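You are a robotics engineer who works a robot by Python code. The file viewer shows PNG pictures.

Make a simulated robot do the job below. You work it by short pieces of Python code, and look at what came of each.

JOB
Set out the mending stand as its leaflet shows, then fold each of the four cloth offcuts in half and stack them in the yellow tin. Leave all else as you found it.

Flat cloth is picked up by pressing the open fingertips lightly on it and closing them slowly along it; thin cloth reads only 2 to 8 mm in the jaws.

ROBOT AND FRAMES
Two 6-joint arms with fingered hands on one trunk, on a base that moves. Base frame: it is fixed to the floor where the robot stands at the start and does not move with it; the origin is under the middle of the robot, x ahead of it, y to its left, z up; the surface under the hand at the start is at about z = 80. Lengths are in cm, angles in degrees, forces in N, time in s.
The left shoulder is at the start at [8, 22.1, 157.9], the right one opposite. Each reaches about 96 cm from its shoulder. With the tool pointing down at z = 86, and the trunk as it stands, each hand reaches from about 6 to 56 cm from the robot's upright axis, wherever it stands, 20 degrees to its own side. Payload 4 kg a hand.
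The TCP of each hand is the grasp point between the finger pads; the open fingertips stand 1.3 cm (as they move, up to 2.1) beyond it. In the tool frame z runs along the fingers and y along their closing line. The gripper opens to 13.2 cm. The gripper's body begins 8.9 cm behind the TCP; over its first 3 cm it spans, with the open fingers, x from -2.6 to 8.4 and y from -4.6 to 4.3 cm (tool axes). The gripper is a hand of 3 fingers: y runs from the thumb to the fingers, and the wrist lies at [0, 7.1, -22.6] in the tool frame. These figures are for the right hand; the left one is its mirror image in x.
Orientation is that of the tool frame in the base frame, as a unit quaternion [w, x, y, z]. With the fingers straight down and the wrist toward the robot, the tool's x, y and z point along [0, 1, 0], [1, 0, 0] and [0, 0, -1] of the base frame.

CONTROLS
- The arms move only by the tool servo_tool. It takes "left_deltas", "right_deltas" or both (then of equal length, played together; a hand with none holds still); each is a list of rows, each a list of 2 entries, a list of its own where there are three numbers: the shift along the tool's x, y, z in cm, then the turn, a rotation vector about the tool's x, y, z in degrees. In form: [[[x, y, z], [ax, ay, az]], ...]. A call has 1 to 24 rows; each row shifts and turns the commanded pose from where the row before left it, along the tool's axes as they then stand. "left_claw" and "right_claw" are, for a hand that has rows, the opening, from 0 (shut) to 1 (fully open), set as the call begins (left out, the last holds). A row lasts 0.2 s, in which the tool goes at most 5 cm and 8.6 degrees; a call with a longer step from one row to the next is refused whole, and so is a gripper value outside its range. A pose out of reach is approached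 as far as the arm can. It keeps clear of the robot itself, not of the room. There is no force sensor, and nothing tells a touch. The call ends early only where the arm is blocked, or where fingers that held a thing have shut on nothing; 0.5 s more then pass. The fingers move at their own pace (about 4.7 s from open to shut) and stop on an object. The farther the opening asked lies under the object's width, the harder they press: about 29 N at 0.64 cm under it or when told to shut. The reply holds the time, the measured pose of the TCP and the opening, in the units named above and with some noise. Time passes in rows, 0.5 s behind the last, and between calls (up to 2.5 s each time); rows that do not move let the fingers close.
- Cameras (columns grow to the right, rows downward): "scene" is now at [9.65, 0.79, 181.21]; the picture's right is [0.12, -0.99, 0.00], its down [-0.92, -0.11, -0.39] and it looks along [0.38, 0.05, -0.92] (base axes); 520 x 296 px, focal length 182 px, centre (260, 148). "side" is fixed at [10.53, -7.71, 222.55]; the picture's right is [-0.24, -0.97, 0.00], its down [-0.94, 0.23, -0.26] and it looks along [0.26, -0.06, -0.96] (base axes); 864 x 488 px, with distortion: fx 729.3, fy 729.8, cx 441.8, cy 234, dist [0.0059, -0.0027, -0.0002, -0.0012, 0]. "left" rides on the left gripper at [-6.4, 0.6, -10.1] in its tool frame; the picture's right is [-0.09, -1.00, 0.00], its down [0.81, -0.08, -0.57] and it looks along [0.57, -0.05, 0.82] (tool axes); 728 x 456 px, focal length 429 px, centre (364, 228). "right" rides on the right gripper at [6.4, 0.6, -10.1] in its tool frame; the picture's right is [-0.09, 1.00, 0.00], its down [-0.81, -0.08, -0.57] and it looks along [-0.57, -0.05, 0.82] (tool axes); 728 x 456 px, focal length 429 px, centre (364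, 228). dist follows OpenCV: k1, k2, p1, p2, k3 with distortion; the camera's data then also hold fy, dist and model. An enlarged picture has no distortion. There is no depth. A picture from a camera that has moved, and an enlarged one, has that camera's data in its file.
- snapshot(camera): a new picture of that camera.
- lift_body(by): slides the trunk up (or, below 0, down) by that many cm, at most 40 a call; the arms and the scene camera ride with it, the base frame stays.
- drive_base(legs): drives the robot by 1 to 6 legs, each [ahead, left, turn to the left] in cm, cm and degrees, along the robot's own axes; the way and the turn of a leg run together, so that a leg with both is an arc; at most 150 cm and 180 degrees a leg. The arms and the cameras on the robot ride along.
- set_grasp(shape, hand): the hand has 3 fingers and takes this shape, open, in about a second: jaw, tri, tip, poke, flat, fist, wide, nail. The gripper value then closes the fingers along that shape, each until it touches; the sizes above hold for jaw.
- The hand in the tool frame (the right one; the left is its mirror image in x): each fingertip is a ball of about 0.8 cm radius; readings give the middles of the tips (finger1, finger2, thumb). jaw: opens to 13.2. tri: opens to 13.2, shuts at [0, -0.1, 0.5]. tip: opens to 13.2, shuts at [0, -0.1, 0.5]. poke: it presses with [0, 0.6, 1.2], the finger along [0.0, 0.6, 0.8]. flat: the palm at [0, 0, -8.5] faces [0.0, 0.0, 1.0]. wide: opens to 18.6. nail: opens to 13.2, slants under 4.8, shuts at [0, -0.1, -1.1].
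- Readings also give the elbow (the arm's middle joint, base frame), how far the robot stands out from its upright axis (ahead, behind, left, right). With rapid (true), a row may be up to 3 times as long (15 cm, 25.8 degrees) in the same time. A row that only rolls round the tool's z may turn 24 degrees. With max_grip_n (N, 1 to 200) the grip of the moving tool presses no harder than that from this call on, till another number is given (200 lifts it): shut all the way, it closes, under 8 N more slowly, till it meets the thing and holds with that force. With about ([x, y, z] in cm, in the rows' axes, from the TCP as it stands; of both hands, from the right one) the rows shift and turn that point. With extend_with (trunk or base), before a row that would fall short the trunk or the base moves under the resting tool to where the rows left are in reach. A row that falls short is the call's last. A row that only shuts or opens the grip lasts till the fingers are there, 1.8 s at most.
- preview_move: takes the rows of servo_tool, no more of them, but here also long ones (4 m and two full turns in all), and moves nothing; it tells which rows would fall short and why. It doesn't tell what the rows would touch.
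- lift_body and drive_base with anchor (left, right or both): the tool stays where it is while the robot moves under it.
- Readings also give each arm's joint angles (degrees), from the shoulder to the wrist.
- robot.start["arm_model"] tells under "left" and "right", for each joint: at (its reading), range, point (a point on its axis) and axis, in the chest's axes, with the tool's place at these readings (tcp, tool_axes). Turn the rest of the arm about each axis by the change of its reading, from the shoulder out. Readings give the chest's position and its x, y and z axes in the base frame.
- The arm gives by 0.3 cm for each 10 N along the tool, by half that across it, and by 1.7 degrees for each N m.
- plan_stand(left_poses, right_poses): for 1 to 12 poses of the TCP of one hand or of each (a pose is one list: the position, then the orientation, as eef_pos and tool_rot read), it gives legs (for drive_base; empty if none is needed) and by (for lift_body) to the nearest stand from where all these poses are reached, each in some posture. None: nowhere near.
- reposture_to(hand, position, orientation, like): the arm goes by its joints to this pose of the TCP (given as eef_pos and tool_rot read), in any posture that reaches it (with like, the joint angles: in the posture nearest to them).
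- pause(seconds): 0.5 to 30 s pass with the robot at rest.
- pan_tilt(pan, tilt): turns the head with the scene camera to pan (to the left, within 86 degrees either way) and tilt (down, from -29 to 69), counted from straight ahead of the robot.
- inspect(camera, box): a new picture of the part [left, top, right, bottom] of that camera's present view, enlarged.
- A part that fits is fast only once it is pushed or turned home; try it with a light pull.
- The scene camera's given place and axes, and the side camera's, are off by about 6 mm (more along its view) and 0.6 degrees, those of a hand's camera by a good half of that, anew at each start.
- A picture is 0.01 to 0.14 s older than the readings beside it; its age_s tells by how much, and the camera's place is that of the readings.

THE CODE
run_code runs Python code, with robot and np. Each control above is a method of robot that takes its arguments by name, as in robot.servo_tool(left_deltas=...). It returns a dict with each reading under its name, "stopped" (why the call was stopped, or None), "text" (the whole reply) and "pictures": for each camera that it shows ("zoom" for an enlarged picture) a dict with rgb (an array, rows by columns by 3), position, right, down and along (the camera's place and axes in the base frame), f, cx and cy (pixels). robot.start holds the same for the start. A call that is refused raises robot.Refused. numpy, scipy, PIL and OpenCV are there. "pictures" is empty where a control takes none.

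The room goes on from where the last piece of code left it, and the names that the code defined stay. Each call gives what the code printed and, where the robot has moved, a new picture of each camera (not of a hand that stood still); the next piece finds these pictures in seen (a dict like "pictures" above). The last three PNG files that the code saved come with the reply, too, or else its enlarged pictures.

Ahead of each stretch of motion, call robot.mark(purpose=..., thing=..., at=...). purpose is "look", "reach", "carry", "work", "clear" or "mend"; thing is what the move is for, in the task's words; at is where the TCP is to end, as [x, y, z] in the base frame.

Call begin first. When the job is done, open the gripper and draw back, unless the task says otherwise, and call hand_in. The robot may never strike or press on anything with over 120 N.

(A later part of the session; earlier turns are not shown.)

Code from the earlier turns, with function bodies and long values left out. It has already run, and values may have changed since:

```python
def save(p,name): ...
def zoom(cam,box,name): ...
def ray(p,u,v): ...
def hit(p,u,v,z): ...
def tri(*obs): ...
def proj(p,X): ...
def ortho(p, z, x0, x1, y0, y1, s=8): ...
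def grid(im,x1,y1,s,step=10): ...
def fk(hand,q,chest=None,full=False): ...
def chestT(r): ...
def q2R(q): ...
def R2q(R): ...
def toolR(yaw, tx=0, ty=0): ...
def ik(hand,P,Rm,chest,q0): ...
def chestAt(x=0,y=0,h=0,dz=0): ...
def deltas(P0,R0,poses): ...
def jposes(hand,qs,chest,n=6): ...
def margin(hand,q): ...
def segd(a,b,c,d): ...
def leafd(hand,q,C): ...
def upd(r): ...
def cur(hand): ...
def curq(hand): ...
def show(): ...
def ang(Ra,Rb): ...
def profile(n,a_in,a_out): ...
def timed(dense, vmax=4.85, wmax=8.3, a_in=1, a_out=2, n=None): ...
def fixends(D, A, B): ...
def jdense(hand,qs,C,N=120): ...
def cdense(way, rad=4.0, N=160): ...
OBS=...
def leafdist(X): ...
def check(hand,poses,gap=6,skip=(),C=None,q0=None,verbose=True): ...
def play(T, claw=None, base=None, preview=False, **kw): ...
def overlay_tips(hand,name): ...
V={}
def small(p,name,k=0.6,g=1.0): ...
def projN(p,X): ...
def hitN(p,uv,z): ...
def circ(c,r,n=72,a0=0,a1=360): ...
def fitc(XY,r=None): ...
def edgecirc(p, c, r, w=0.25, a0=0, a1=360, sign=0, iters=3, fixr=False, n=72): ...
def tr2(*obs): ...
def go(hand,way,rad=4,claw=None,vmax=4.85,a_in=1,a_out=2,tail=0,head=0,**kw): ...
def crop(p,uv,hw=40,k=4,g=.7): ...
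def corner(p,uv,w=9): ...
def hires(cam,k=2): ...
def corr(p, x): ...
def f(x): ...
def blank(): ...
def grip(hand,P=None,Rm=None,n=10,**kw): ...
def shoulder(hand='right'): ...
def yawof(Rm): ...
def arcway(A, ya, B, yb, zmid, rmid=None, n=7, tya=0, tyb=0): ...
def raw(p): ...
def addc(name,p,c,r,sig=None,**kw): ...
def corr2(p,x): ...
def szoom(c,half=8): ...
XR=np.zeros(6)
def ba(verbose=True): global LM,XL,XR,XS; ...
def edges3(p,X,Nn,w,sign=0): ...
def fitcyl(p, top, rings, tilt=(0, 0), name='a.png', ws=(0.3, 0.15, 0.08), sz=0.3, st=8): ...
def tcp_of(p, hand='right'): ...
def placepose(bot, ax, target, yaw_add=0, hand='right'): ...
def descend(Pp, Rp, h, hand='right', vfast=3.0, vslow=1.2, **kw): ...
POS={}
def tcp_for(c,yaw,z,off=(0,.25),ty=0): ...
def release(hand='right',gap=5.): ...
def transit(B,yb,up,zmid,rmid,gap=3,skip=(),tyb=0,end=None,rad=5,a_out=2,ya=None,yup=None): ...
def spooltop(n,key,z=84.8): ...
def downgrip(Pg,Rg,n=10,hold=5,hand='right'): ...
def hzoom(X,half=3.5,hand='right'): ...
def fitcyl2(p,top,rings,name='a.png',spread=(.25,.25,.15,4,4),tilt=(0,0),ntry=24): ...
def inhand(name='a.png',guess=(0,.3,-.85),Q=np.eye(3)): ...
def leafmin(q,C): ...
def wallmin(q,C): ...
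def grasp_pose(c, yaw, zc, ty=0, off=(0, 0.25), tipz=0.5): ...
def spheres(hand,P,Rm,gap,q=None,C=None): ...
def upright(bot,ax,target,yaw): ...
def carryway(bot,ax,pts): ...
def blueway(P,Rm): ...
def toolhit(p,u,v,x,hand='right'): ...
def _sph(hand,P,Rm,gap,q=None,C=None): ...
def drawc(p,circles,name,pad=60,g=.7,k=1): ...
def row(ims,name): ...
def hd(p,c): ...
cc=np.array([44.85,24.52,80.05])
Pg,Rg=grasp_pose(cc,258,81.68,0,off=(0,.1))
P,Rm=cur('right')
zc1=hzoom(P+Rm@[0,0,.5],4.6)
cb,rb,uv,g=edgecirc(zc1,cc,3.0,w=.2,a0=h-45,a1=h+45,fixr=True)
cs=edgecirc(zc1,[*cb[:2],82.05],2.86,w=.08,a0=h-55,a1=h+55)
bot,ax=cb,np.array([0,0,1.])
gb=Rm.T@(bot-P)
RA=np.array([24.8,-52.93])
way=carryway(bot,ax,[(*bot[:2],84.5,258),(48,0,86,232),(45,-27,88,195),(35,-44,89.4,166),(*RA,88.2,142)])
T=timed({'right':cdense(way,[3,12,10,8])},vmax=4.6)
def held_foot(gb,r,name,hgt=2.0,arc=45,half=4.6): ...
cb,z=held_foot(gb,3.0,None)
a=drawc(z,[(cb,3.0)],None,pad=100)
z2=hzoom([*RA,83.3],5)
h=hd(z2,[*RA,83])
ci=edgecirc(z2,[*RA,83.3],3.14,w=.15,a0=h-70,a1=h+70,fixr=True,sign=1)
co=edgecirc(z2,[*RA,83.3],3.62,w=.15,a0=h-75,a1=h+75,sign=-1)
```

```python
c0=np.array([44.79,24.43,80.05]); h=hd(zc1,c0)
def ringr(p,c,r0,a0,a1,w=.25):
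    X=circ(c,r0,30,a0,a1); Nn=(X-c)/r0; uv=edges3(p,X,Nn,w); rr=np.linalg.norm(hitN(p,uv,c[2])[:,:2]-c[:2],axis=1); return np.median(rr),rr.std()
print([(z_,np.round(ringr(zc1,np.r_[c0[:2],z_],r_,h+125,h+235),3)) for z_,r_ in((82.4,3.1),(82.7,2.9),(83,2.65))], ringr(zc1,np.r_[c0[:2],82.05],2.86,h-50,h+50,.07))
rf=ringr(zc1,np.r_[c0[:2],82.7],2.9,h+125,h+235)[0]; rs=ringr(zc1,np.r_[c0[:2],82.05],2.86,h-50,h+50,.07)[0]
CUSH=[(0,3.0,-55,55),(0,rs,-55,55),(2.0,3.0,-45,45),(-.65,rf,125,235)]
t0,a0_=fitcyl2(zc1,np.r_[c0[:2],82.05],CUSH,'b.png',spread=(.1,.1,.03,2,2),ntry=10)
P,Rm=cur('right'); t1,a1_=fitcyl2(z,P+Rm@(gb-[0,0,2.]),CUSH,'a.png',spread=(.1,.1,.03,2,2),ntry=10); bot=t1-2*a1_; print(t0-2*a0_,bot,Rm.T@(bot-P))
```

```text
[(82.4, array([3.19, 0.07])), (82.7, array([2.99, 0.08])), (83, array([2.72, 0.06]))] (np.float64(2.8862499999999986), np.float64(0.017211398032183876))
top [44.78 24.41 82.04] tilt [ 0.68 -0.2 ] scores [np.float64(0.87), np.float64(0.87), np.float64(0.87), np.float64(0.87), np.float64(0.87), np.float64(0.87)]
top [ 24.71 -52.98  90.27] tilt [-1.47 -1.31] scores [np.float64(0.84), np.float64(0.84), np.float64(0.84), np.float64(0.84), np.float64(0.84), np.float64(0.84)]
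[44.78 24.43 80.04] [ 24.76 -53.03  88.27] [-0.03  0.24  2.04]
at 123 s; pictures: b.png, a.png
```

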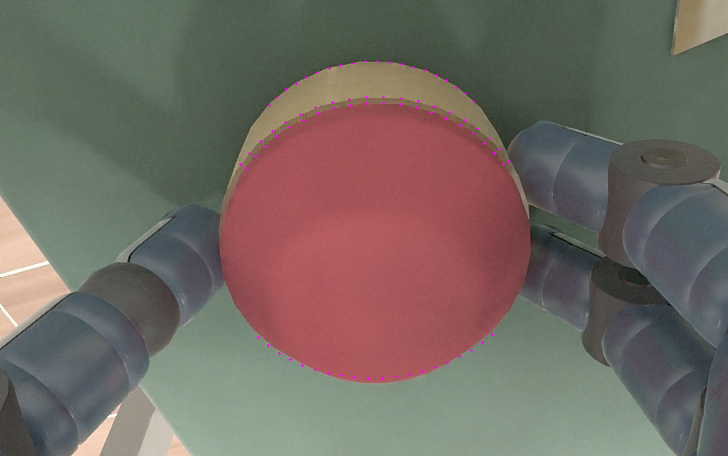

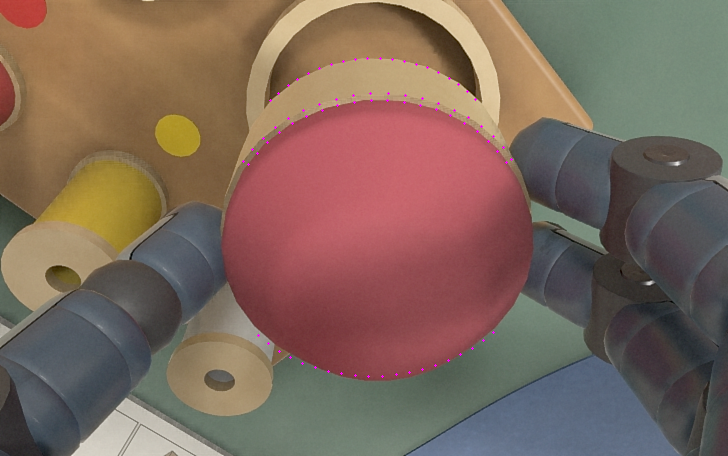

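```python
RA=np.array([24.82,-52.90]); bot=np.array([24.75,-53.01,88.27])
Pp,Rp=placepose(bot,a1_,[*RA,82.6]); r=descend(Pp,Rp,1.4,vslow=.6); show(); print(Pp)
P,Rm=cur('right'); z=hzoom(P+Rm@[0,0,.5],5.2)
t1,a1=fitcyl2(z,np.r_[RA,84.6],CUSH,'a.png',spread=(.1,.1,.05,2,2),ntry=10); print(t1-2*a1,Rm.T@(t1-2*a1-P))
h=hd(z,[*RA,83]); print('ring',edgecirc(z,[*RA,83.3],3.66,w=.12,a0=h-50,a1=h+50,fixr=True,sign=-1)[0])
```

```text
left [46.52 65.88 96.17] yaw 174.9 z [ 0. -0. -1.] gap 6.54 q [  59.   28.   96.   36. -101.  130.]
right [ 25.04 -53.11  84.78] yaw 142.0 z [-0.02  0.02 -1.  ] gap 5.36 q [ 76. -13. 128.  23. -84. 146.]
t 125.0 chest [5.08, 0.11, 133.91] base [5.09, 0.04, 0.2]
[ 25.04 -53.12  84.64]
top [ 24.86 -52.83  84.59] tilt [ 2.1  -0.37] scores [np.float64(0.85), np.float64(0.85), np.float64(0.85), np.float64(0.85), np.float64(0.85), np.float64(0.85)]
[ 24.88 -52.76  82.59] [-0.17  0.28  2.2 ]
ring [ 24.82 -52.84  83.3 ]
at 125 s; pictures: scene, right, side, a.png
```

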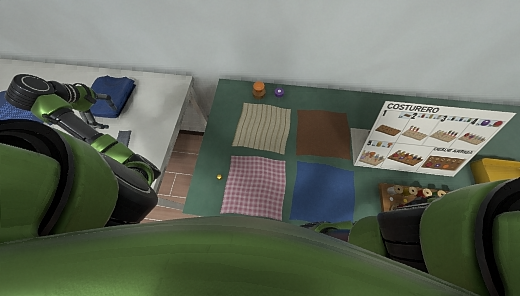

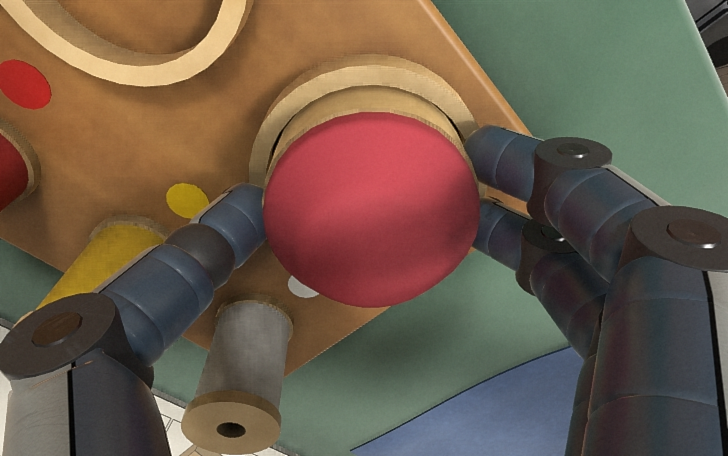

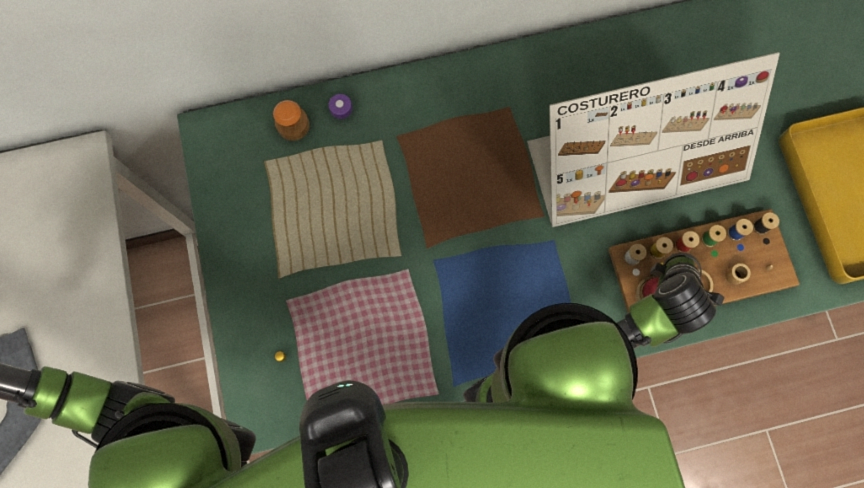

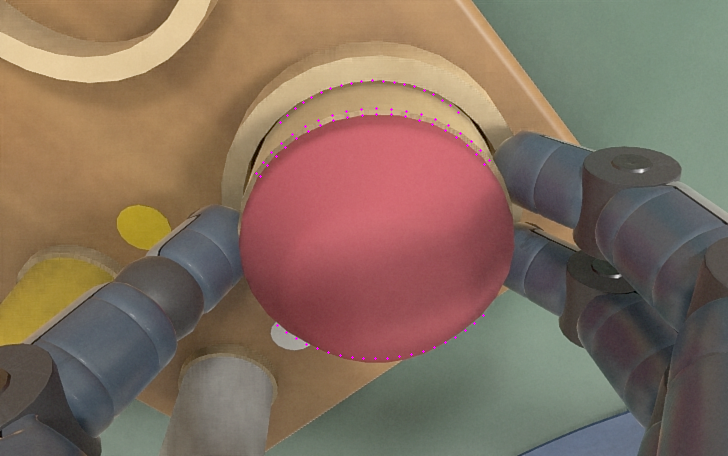

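```python
robot.mark(purpose='clear',thing='pincushion',at=(cur('right')[0]+[0,0,5]).tolist())
P,Rm=cur('right'); r=play({'right':[(P+[0,0,.12],Rm)]*4},claw={'right':7.2/13.2}); show(); HELD=None; OBS['cushion']=(*RA,3,86.2)
z=hzoom([*RA,84],5.2); t1,a1=fitcyl2(z,np.r_[RA,84.15],[CUSH[0],CUSH[1],CUSH[3]],'a.png',spread=(.1,.1,.1,2,2),ntry=10)
Pg,Rg=grasp_pose(POS['tape'],216,81.65,0,off=(0,.15)); P,Rm=cur('right')
way=[(P,Rm),(P+[0,0,6],Rm),([35,-43,91],toolR(163)),([47,-26,90.5],toolR(187)),([64,-12,89.5],toolR(206)),(Pg+[-.2,0,5.5],Rg)]
T=timed({'right':cdense(way,[4,8,12,12])},vmax=4.6); Q=check('right',T['right'],gap=8); check('right',[(Pg+[0,0,h],Rg) for h in(4,2,0)],gap=7,q0=Q[-1]); rr=play(T,preview=True)
```

```text
left [46.52 65.89 96.17] yaw 174.9 z [ 0. -0. -1.] gap 6.54 q [  59.   28.   96.   36. -101.  130.]
right [ 25.03 -53.1   84.78] yaw 142.0 z [-0.02  0.02 -1.  ] gap 7.07 q [ 76. -13. 128.  23. -84. 146.]
t 126.1 chest [5.09, 0.12, 133.9] base [5.09, 0.04, 0.2]
top [ 24.74 -52.74  84.24] tilt [-0.27  1.02] scores [np.float64(0.83), np.float64(0.83), np.float64(0.83), np.float64(0.83), np.float64(0.83), np.float64(0.83)]
right 19 rows; joint margin (np.float64(4.2), 10, [1.0, 0.0, 124.0, 10.0, -85.0, 168.0]) max step 12 end q [-15.  43.  54.  15. -61. 156.] near: {'ringA': (2.6, 'tip', 0), 'cushion': (0.9, 'tip', 0), 'yellow': (1.2, 'fing', 0), 'ringB': (4.0, 'tip', 0), 'red': (3.3, 'fing', 0), 'white': (2.5, 'tip', 2), 'leaf': (3.3, 'fing', 6), 'wall': (1.7, 'kn', 18)}
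right 3 rows; joint margin (np.float64(16.9), 0, [-15.0, 44.0, 51.0, 16.0, -58.0, 155.0]) max step 5 end q [-15.  45.  43.  17. -51. 152.] near: {'tape': (1.1, 'tip', 2), 'wall': (1.7, 'cam', 2), 'table': (0.8, 'tip', 2)}
['every row is in reach']
at 126 s; pictures: scene, right, side, a.png
```

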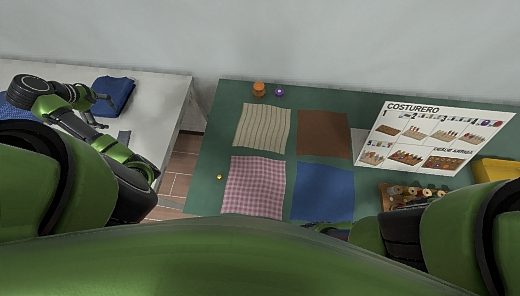

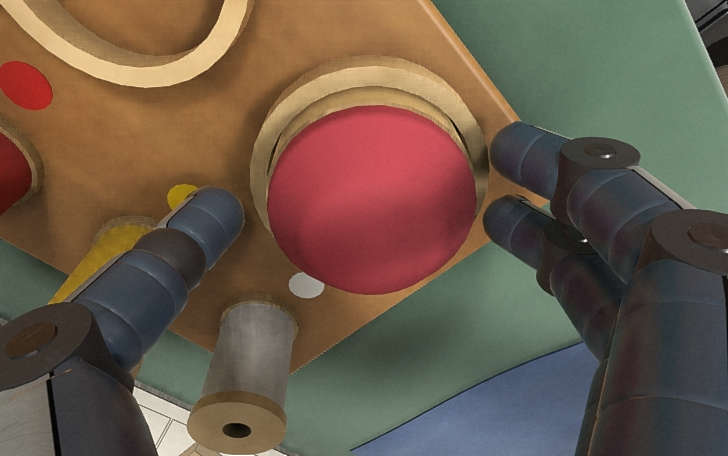

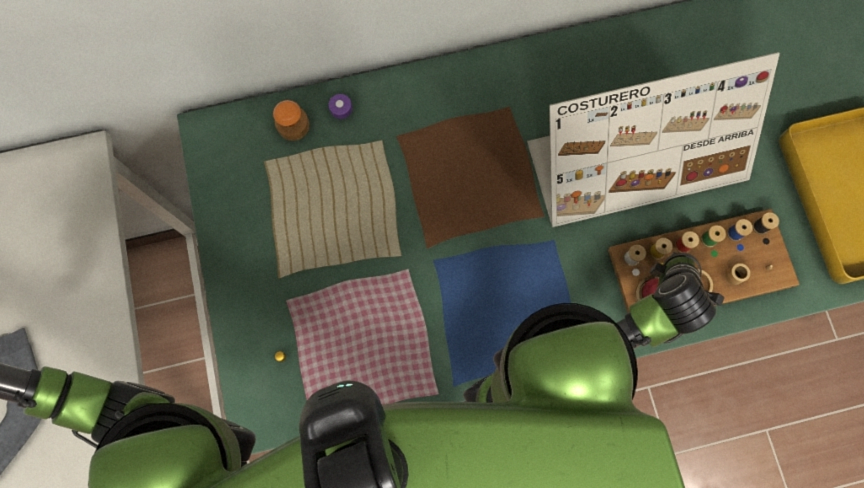

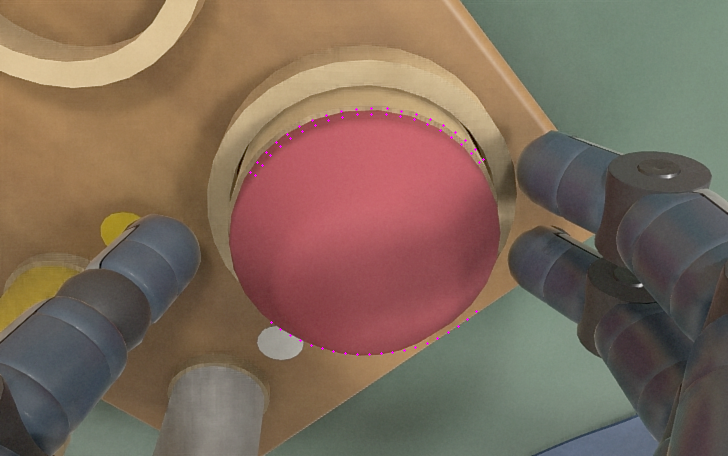

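```python
way=[(P,Rm),(P+[0,0,6],Rm),([35,-43,91],toolR(166)),([47,-26,90.5],toolR(198)),([64,-12,89.5],toolR(213)),(Pg+[-.2,0,5.5],Rg)]
T=timed({'right':cdense(way,[4,8,12,12])},vmax=4.6); Q=check('right',T['right'],gap=8)
robot.mark(purpose='reach',thing='tape measure',at=Pg.tolist())
r=play(T,claw={'right':7.9/13.2}); show()
z=hzoom([79.11,-1.65,81.5],4); h=hd(z,POS['tape']); cb,rb,uv,g=edgecirc(z,POS['tape'],2.4,w=.25,a0=h-70,a1=h+70); print(cb,rb,g)
for zz in(82.2,82.35,82.5): print(edgecirc(z,[*cb[:2],zz],.8,w=.2)[:2])
drawc(z,[(cb,rb),([*cb[:2],82.05],2.4)],'a.png',pad=90); V['r19']=hires('right',2); small(V['r19'],'b.png',1,.7)
```

```text
right 19 rows; joint margin (np.float64(7.1), 4, [48.0, -14.0, 140.0, 22.0, -92.0, 151.0]) max step 12 end q [-15.  43.  54.  15. -61. 156.] near: {'ringA': (2.6, 'tip', 0), 'cushion': (0.9, 'tip', 0), 'yellow': (1.2, 'fing', 0), 'ringB': (4.0, 'tip', 0), 'red': (3.3, 'fing', 0), 'white': (2.5, 'tip', 2), 'leaf': (3.9, 'fing', 6), 'wall': (1.7, 'kn', 18)}
left [46.51 65.89 96.16] yaw 174.9 z [ 0. -0. -1.] gap 6.54 q [  59.   28.   96.   37. -102.  130.]
right [78.97 -1.49 87.97] yaw 216.1 z [-0.    0.01 -1.  ] gap 7.9 q [-15.  42.  58.  15. -63. 156.]
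t 130.5 chest [5.29, 0.21, 133.9] base [5.09, 0.04, 0.2]
[79.02 -1.64 80.05] 2.4190994268331725 1.0
(array([78.96, -1.56, 82.2 ]), np.float64(0.814389086022716))
(array([78.99, -1.62, 82.35]), np.float64(0.8067203688603161))
(array([79.02, -1.67, 82.5 ]), np.float64(0.7990318093664285))
at 130 s; pictures: scene, right, side, a.png, b.png
```

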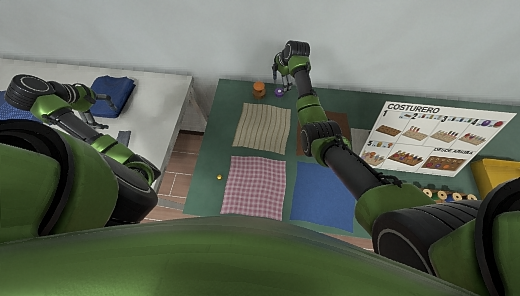

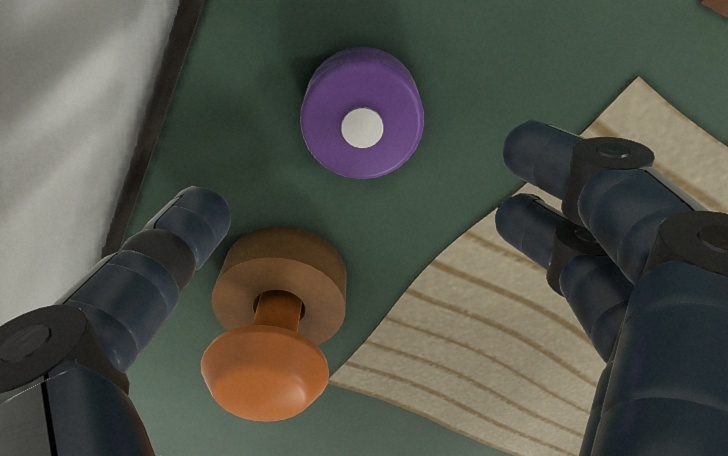

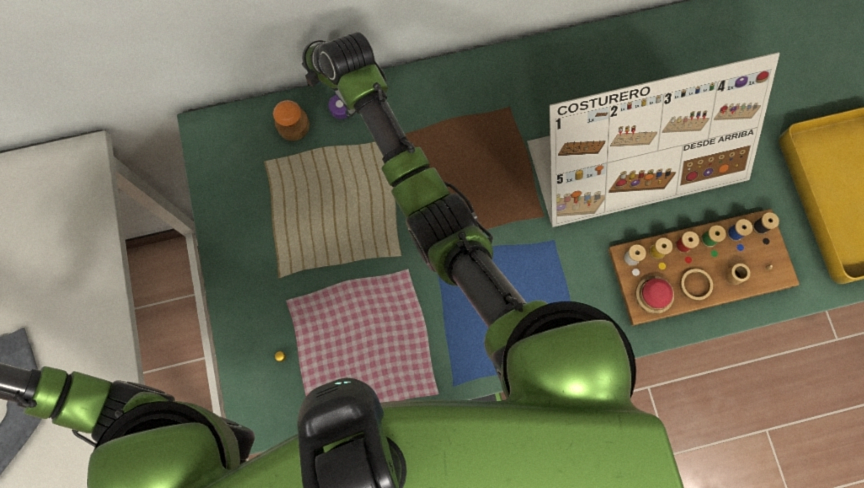

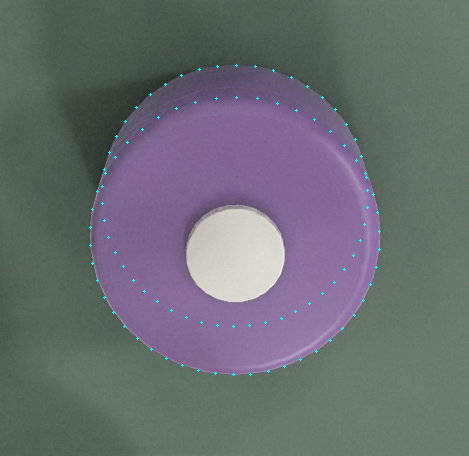

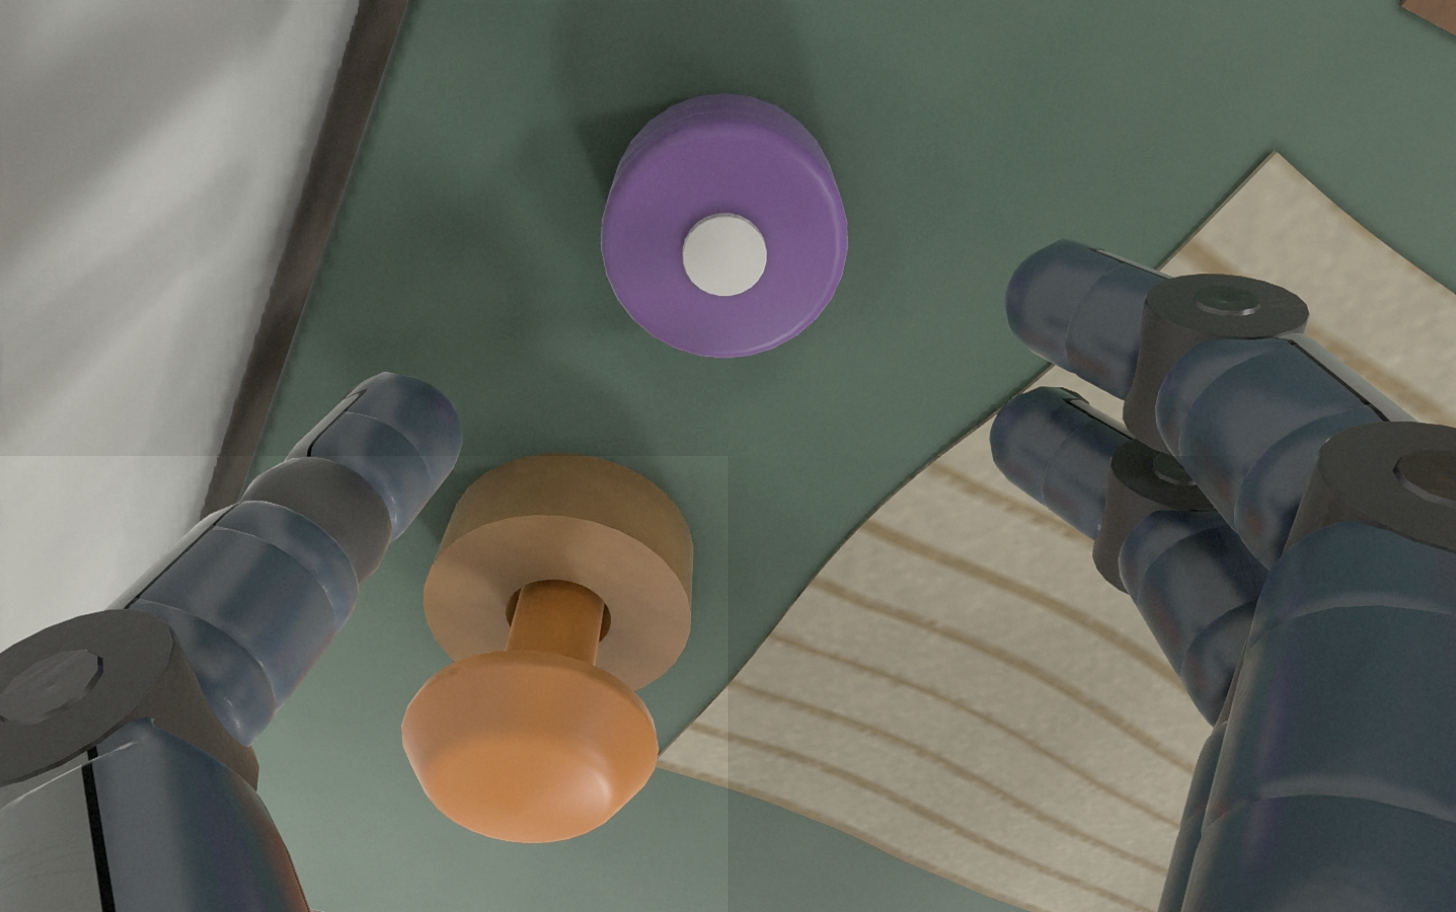

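```python
cc=np.array([79.03,-1.65,80.05]); Pg,Rg=grasp_pose(cc,216,81.66,0,off=(0,.18)); r=downgrip(Pg,Rg,n=10); V['r20']=hires('right',2)
TAPE=[(0,.8,0,351),(.42,2.4,80,280),(2.4,2.4,-60,60)]
def inhand2(model,H,guess,name='a.png',half=4,spread=(.15,.15,.08,2.5,2.5),mid=.5):
    P,Rm=cur('right'); p=hzoom(P+Rm@[0,.2,mid],half)
    top,ax=fitcyl2(p,P+Rm@np.array(guess),model,name,spread=spread,ntry=14); bot=top-H*ax
    print('top in tool',Rm.T@(top-P),'bottom in tool',Rm.T@(bot-P),'bottom',bot); return bot,ax,Rm.T@(top-P)
P,Rm=cur('right'); bot,ax,gt=inhand2(TAPE,2.4,Rm.T@(cc+[0,0,2.4]-P))
del OBS['tape']; HELD=(Rm.T@(bot+[0,0,1.7]-P),2.7); RB=np.array([24.69,-61.36])
way=carryway(bot,ax,[(*bot[:2],84,216),(63,-13,86,211),(46,-27,88,196),(35,-44,89.3,168),(*RB,88.2,142)])
T=timed({'right':cdense(way,[3,12,10,8])},vmax=4.6); check('right',T['right'],gap=4.5); rr=play(T,preview=True)
```

```text
left [46.53 65.91 96.15] yaw 174.9 z [ 0. -0. -1.] gap 6.54 q [  59.   28.   96.   37. -102.  130.]
right [79.25 -1.56 82.15] yaw 216.1 z [ 0.  0. -1.] gap 4.03 q [-15.  43.  47.  17. -52. 153.]
t 132.8 chest [5.3, 0.23, 133.9] base [5.09, 0.04, 0.2]
[[1.22, 2.81, 0.52], [-1.17, 2.81, 0.47], [0.01, -2.74, 0.44]]
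top [79.   -1.68 82.58] tilt [ 0.37 -0.05] scores [np.float64(0.95), np.float64(0.95), np.float64(0.95), np.float64(0.95), np.float64(0.95), np.float64(0.95)]
top in tool [-0.05  0.27 -0.43] bottom in tool [-0.06  0.26  1.97] bottom [79.01 -1.66 80.18]
right 21 rows; joint margin (np.float64(8.0), 13, [42.0, -13.0, 139.0, 23.0, -92.0, 150.0]) max step 16 end q [ 79.   2. 122.  25. -92. 147.] near: {'table': (1.3, 'held', 0), 'wall': (1.9, 'cam', 0), 'white': (1.0, 'held', 16), 'cushion': (1.7, 'held', 17), 'yellow': (1.8, 'held', 17), 'red': (2.9, 'tip', 18), 'ringB': (3.9, 'held', 20)}
['every row is in reach']
at 133 s; pictures: scene, right, side, a.png
```

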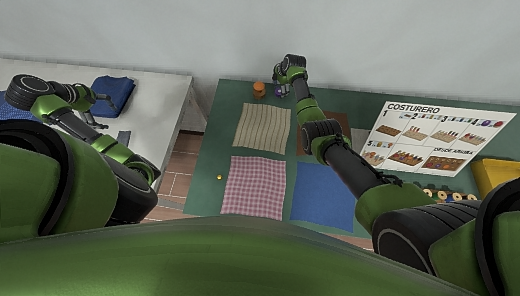

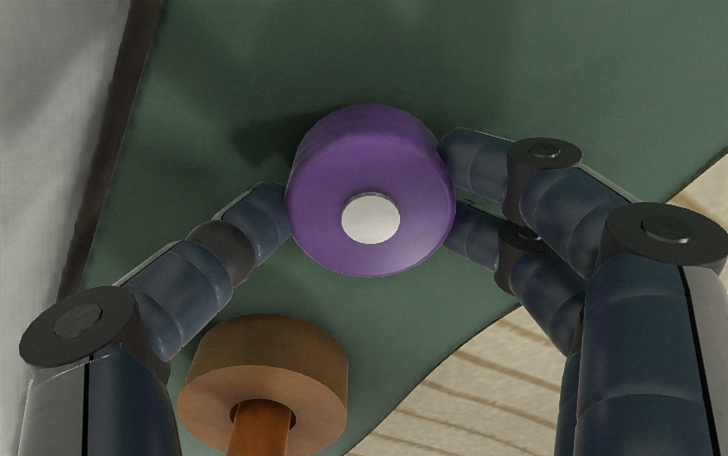

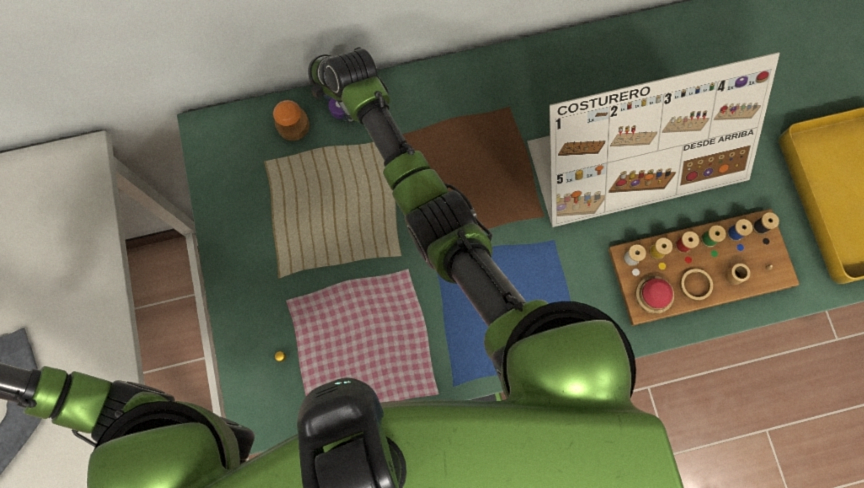

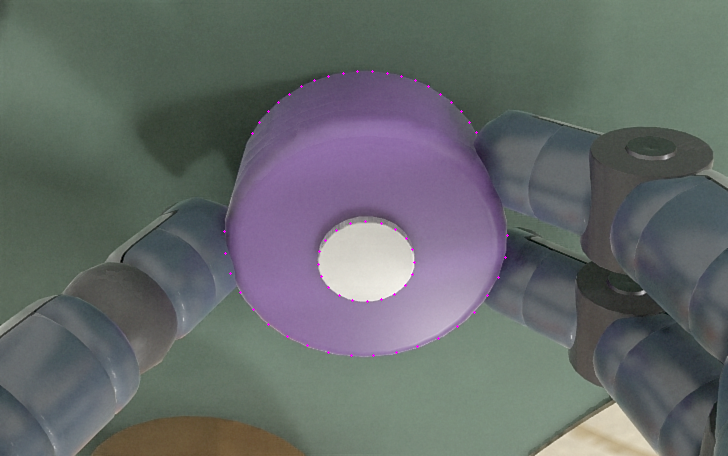

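```python
robot.mark(purpose='carry',thing='tape measure',at=upright(bot,ax,[*RB,82.6],142)[0].tolist())
r=play(T); show(); bot,ax,gt=inhand2(TAPE,2.4,gt)
z2=hzoom([*RB,83.3],4.5); h=hd(z2,[*RB,83]); ci=edgecirc(z2,[*RB,83.3],2.55,w=.15,a0=h-70,a1=h+70,sign=1); co=edgecirc(z2,[*RB,83.3],3.06,w=.15,a0=h-80,a1=h+80,sign=-1); print('ring in',ci[0],ci[1],ci[3],'out',co[0],co[1],co[3])
drawc(z2,[(ci[0],ci[1])],'b.png',pad=100); V['r21']=hires('right',2)
```

```text
left [46.53 65.84 96.2 ] yaw 174.9 z [ 0. -0. -1.] gap 6.54 q [  59.   28.   96.   36. -101.  130.]
right [ 24.66 -61.41  90.29] yaw 142.0 z [-0. -0. -1.] gap 4.03 q [ 80.   2. 122.  25. -92. 146.]
t 137.5 chest [5.1, 0.05, 133.9] base [5.09, 0.04, 0.2]
top [ 24.43 -61.24  90.7 ] tilt [-0.23 -0.55] scores [np.float64(0.96), np.float64(0.96), np.float64(0.96), np.float64(0.96), np.float64(0.96), np.float64(0.96)]
top in tool [ 0.01  0.29 -0.41] bottom in tool [-0.    0.26  1.99] bottom [ 24.45 -61.25  88.3 ]
ring in [ 24.77 -61.36  83.3 ] 2.5371263585497834 1.0 out [ 24.78 -61.35  83.3 ] 3.059395783102818 0.96
at 137 s; pictures: scene, right, side, a.png, b.png
```

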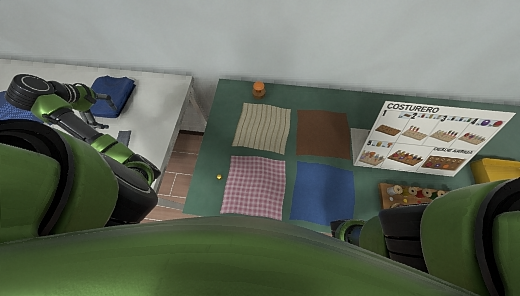

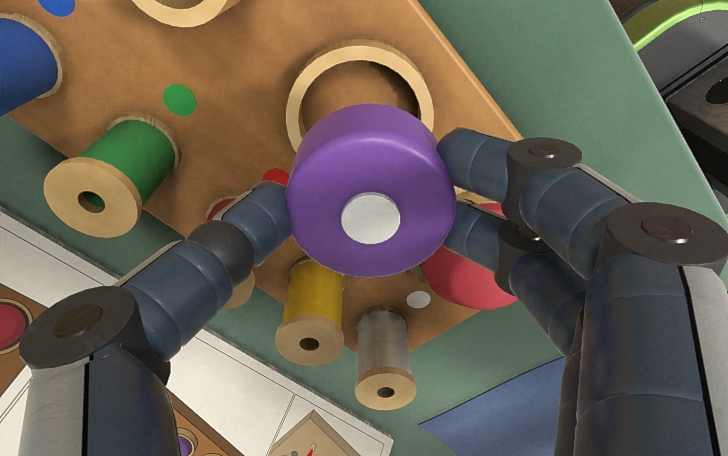

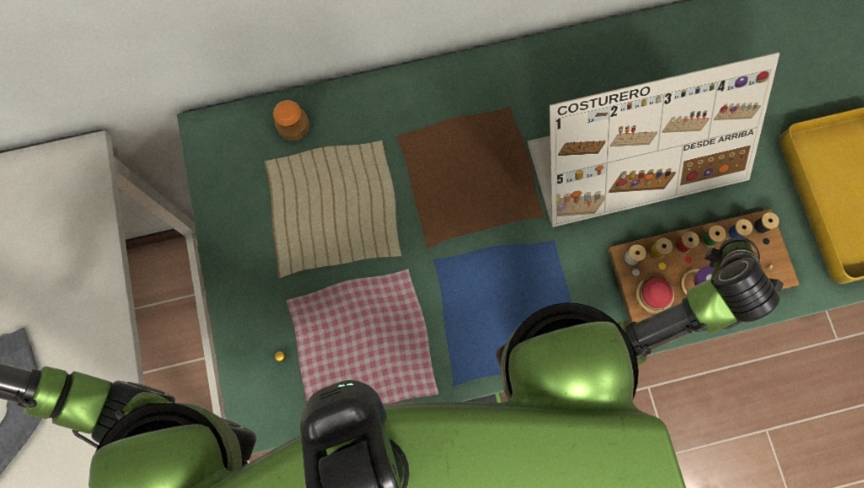

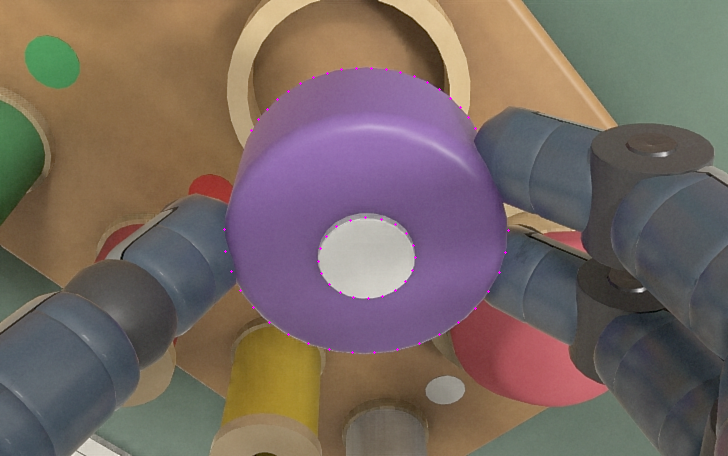

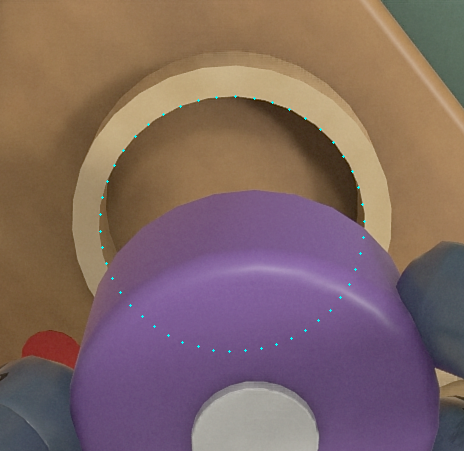

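```python
RB=np.array([24.77,-61.35]); Pp,Rp=placepose(bot,ax,[*RB,82.72]); r=descend(Pp,Rp,1.3,vslow=.6); show(); print(Pp)
P,Rm=cur('right'); z=hzoom(P+Rm@[0,0,.5],4.6); t1,a1=fitcyl2(z,P+Rm@gt,TAPE[:2],'a.png',spread=(.1,.1,.05,2,2),ntry=10); print('top in tool',Rm.T@(t1-P))
# the mushroom, from the two views taken over the tape measure
p19=corr2(V['r19'],XR); mc=np.array([77.66,8.9]); h=hd(p19,[*mc,83])
print('holder foot',edgecirc(p19,[*mc,80.05],3.4,w=.2,a0=h-70,a1=h+70)[:2]); 
for zz in(82.5,82.65,82.8): print(zz,edgecirc(p19,[*mc,zz],3.4,w=.2,a0=h-80,a1=h+80)[:2])
drawc(p19,[([*mc,82.65],1.3),([*mc,82.65],1.1),([*mc,86.4],2.8),([*mc,85.6],1.7),([*mc,87.9],1.9)],'b.png',pad=50,k=3);
```

```text
left [46.52 65.86 96.18] yaw 174.9 z [ 0. -0. -1.] gap 6.54 q [  59.   28.   96.   36. -101.  130.]
right [ 24.99 -61.54  84.84] yaw 141.9 z [-0.01 -0.   -1.  ] gap 4.03 q [ 79.  -1. 116.  25. -84. 143.]
t 139.1 chest [5.09, 0.08, 133.9] base [5.09, 0.04, 0.2]
[ 25.   -61.52  84.71]
top [ 24.8  -61.34  85.19] tilt [ 0.57 -0.61] scores [np.float64(0.96), np.float64(0.96), np.float64(0.96), np.float64(0.96), np.float64(0.96), np.float64(0.96)]
top in tool [-0.04  0.28 -0.35]
holder foot (array([77.75,  8.81, 80.05]), np.float64(3.371850713929504))
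82.5 (array([77.72,  8.85, 82.5 ]), np.float64(3.387745990450206))
82.65 (array([77.77,  8.7 , 82.65]), np.float64(3.3554124438656077))
82.8 (array([77.81,  8.54, 82.8 ]), np.float64(3.3210173563605174))
at 139 s; pictures: scene, right, side, a.png, b.png
```

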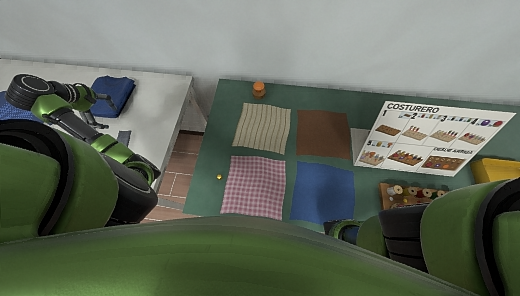

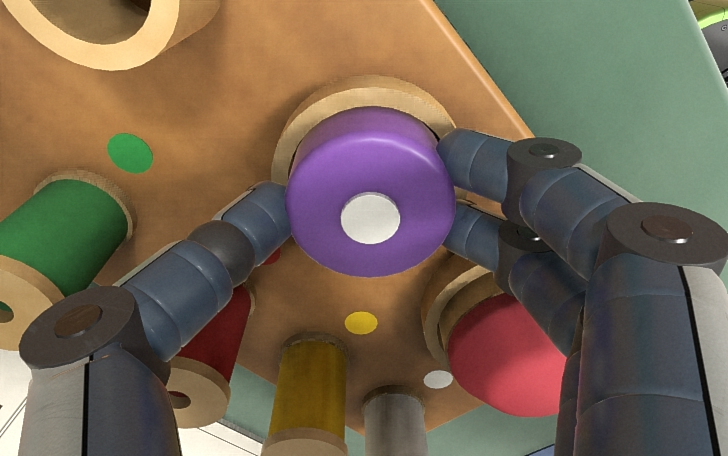

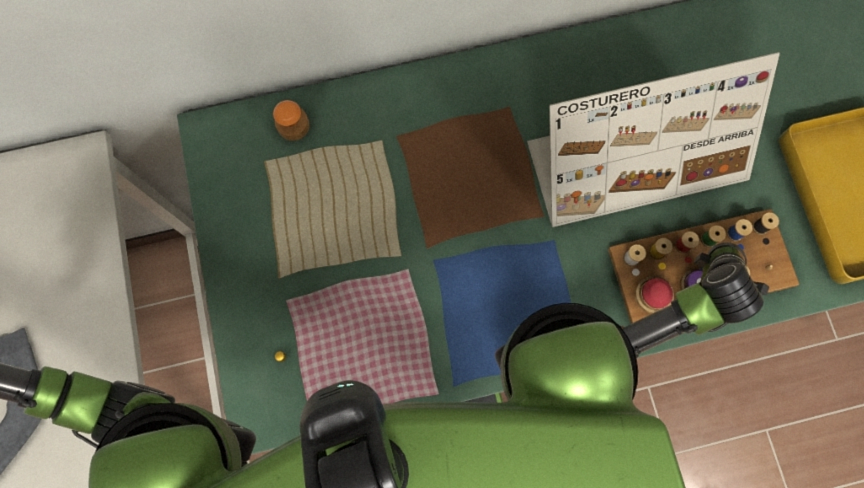

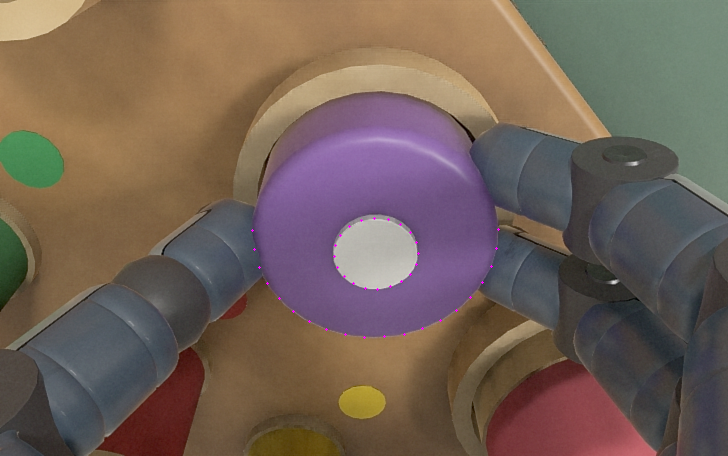

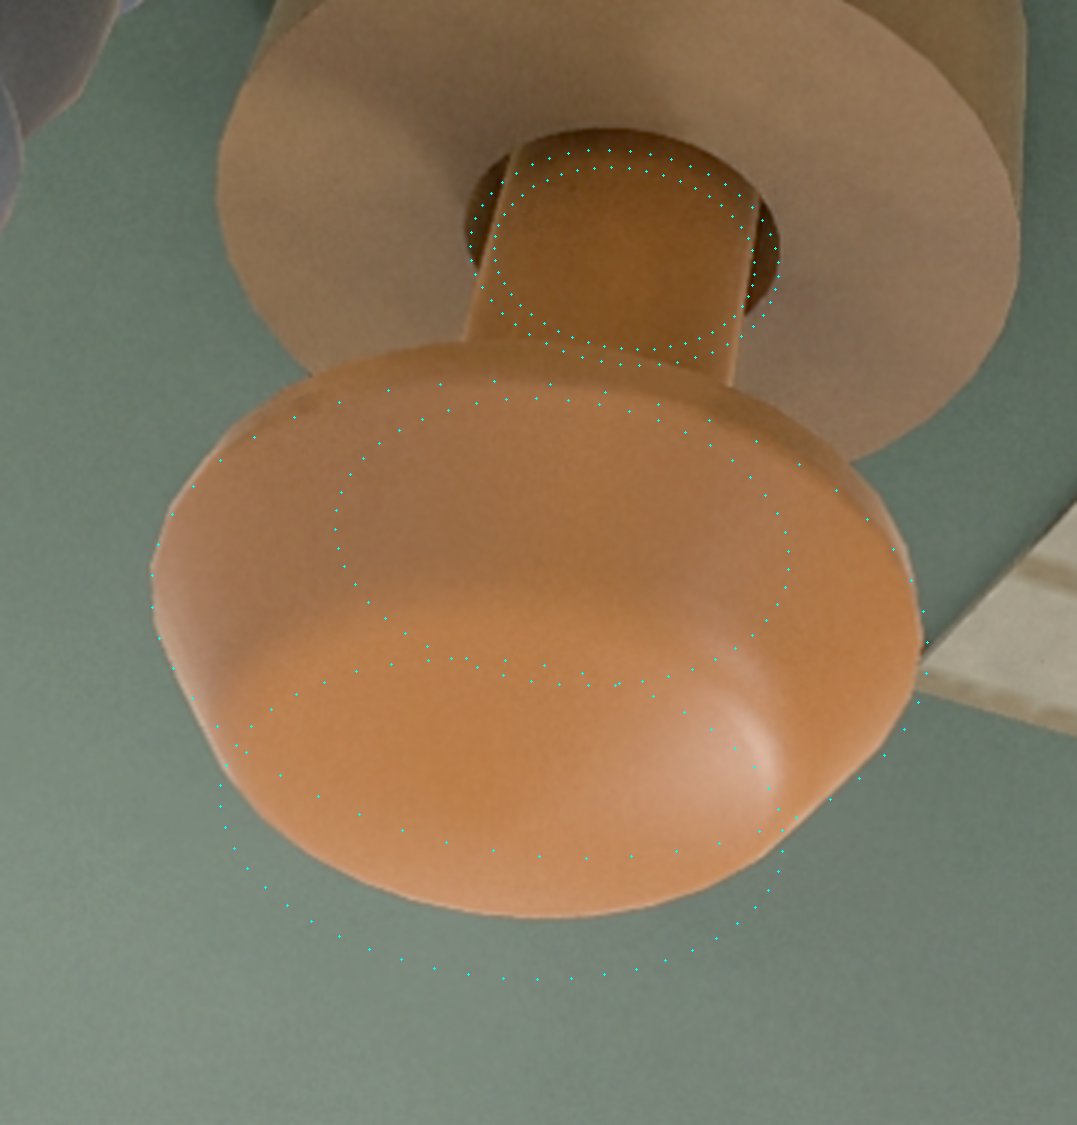

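```python
mc=np.array([77.72,8.85])
for zz in(85.9,86.05,86.2): print(zz,edgecirc(p19,[*mc,zz],2.8,w=.2,a0=h-60,a1=h+60,fixr=True)[0])
robot.mark(purpose='clear',thing='tape measure',at=(cur('right')[0]+[0,0,5]).tolist())
P,Rm=cur('right'); r=play({'right':[(P+[0,0,.08],Rm)]*4},claw={'right':5.9/13.2}); HELD=None; OBS['tape']=(*RB,2.4,84.6); OBS['mush']=(*mc,2.8,87.7)
z=hzoom([*RB,84],4.6); t1,a1=fitcyl2(z,np.r_[RB,84.6],TAPE[:2],'a.png',spread=(.1,.1,.15,2,2),ntry=10)
Pg,Rg=grasp_pose(mc,228,86.05,0,off=(0,.15)); P,Rm=cur('right')
way=[(P,Rm),(P+[0,0,6.3],Rm),([35,-44,91.3],toolR(168)),([47,-26,91],toolR(198)),([63,-7,91],toolR(218)),(Pg+[-.1,0,5],Rg)]
T=timed({'right':cdense(way,[4,8,12,12])},vmax=4.7); Q=check('right',T['right'],gap=8); check('right',[(Pg+[0,0,h_],Rg) for h_ in(4,2,0)],gap=8,q0=Q[-1]); rr=play(T,preview=True)
```

```text
85.9 [77.65  9.08 85.9 ]
86.05 [77.68  8.91 86.05]
86.2 [77.73  8.75 86.2 ]
top [ 24.82 -61.4   84.66] tilt [ 0.44 -1.  ] scores [np.float64(0.99), np.float64(0.99), np.float64(0.99), np.float64(0.99), np.float64(0.99), np.float64(0.99)]
right 22 rows; joint margin (np.float64(7.6), 6, [44.0, -13.0, 139.0, 24.0, -93.0, 150.0]) max step 13 end q [-23.  50.  48.  18. -62. 152.] near: {'ringB': (2.8, 'tip', 0), 'tape': (2.2, 'tip', 0), 'ringA': (2.9, 'tip', 0), 'cushion': (1.7, 'tip', 0), 'red': (2.6, 'fing', 0), 'green': (1.6, 'fing', 0), 'socket': (3.9, 'tip', 0), 'yellow': (2.9, 'tip', 2), 'white': (3.4, 'tip', 3), 'leaf': (3.3, 'fing', 7), 'mush': (2.4, 'tip', 19), 'wall': (2.1, 'cam', 21)}
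right 3 rows; joint margin (np.float64(20.8), 0, [-23.0, 51.0, 46.0, 18.0, -60.0, 151.0]) max step 5 end q [-23.  51.  37.  20. -53. 148.] near: {'mush': (1.2, 'tip', 2), 'wall': (2.0, 'cam', 2)}
['every row is in reach']
at 141 s; pictures: scene, right, side, a.png
```

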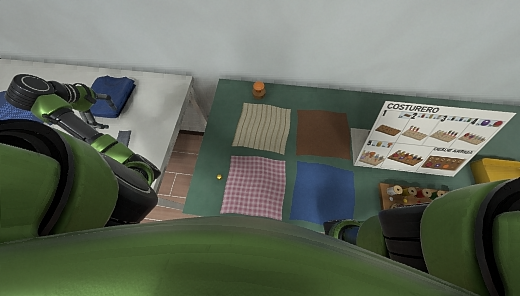

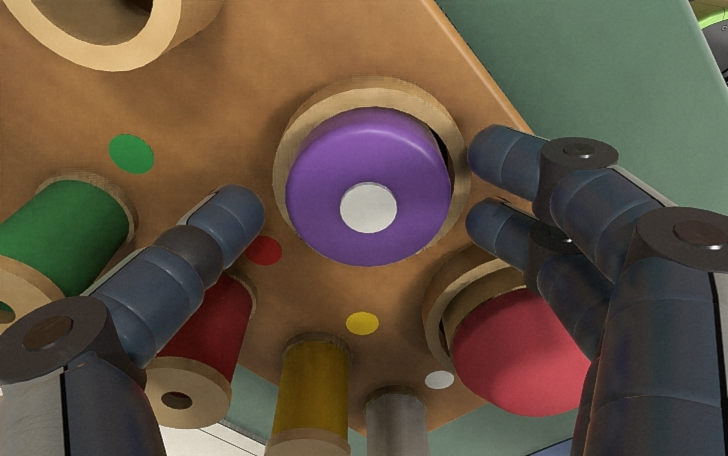

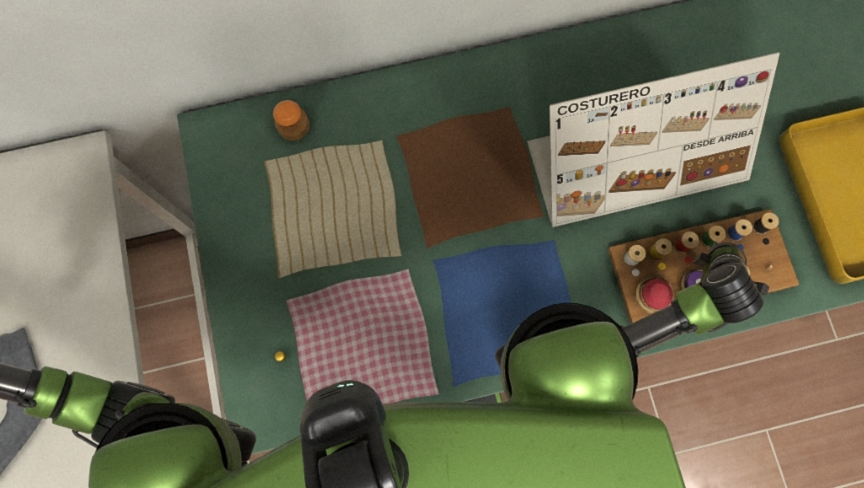

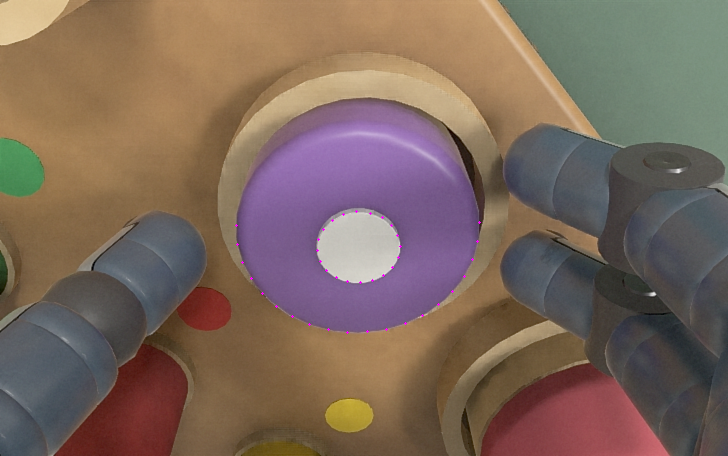

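```python
robot.mark(purpose='reach',thing='darning mushroom',at=Pg.tolist())
r=play(T,claw={'right':8.3/13.2}); show()
z=hzoom([*mc,85.5],4.6); h=hd(z,[*mc,85]); cm,rm,uv,g=edgecirc(z,[*mc,86.25],2.8,w=.25); print(cm,rm,g)
drawc(z,[(cm,rm)],'a.png',pad=90); V['z_m0']=z
ss=szoom([24.7,-72,84],7); save(ss,'b.png')
for zz in(85.6,85.75,85.9): print('socket',edgecirc(ss,[24.7,-69.5,zz],1.25,w=.25,sign=1)[:2])
```

```text
left [46.51 65.89 96.16] yaw 174.9 z [ 0. -0. -1.] gap 6.54 q [  59.   28.   96.   37. -102.  130.]
right [77.86  8.87 91.73] yaw 227.7 z [ 0.  0. -1.] gap 8.25 q [-23.  49.  52.  18. -64. 153.]
t 146.0 chest [5.29, 0.25, 133.9] base [5.09, 0.04, 0.2]
[77.7   8.94 86.25] 2.7975171007275637 0.94
socket (array([ 24.69, -69.32,  85.6 ]), np.float64(1.2345986901476578))
socket (array([ 24.67, -69.25,  85.75]), np.float64(1.2332041318577744))
socket (array([ 24.66, -69.18,  85.9 ]), np.float64(1.2318700207288453))
at 146 s; pictures: scene, right, side, a.png, b.png
```

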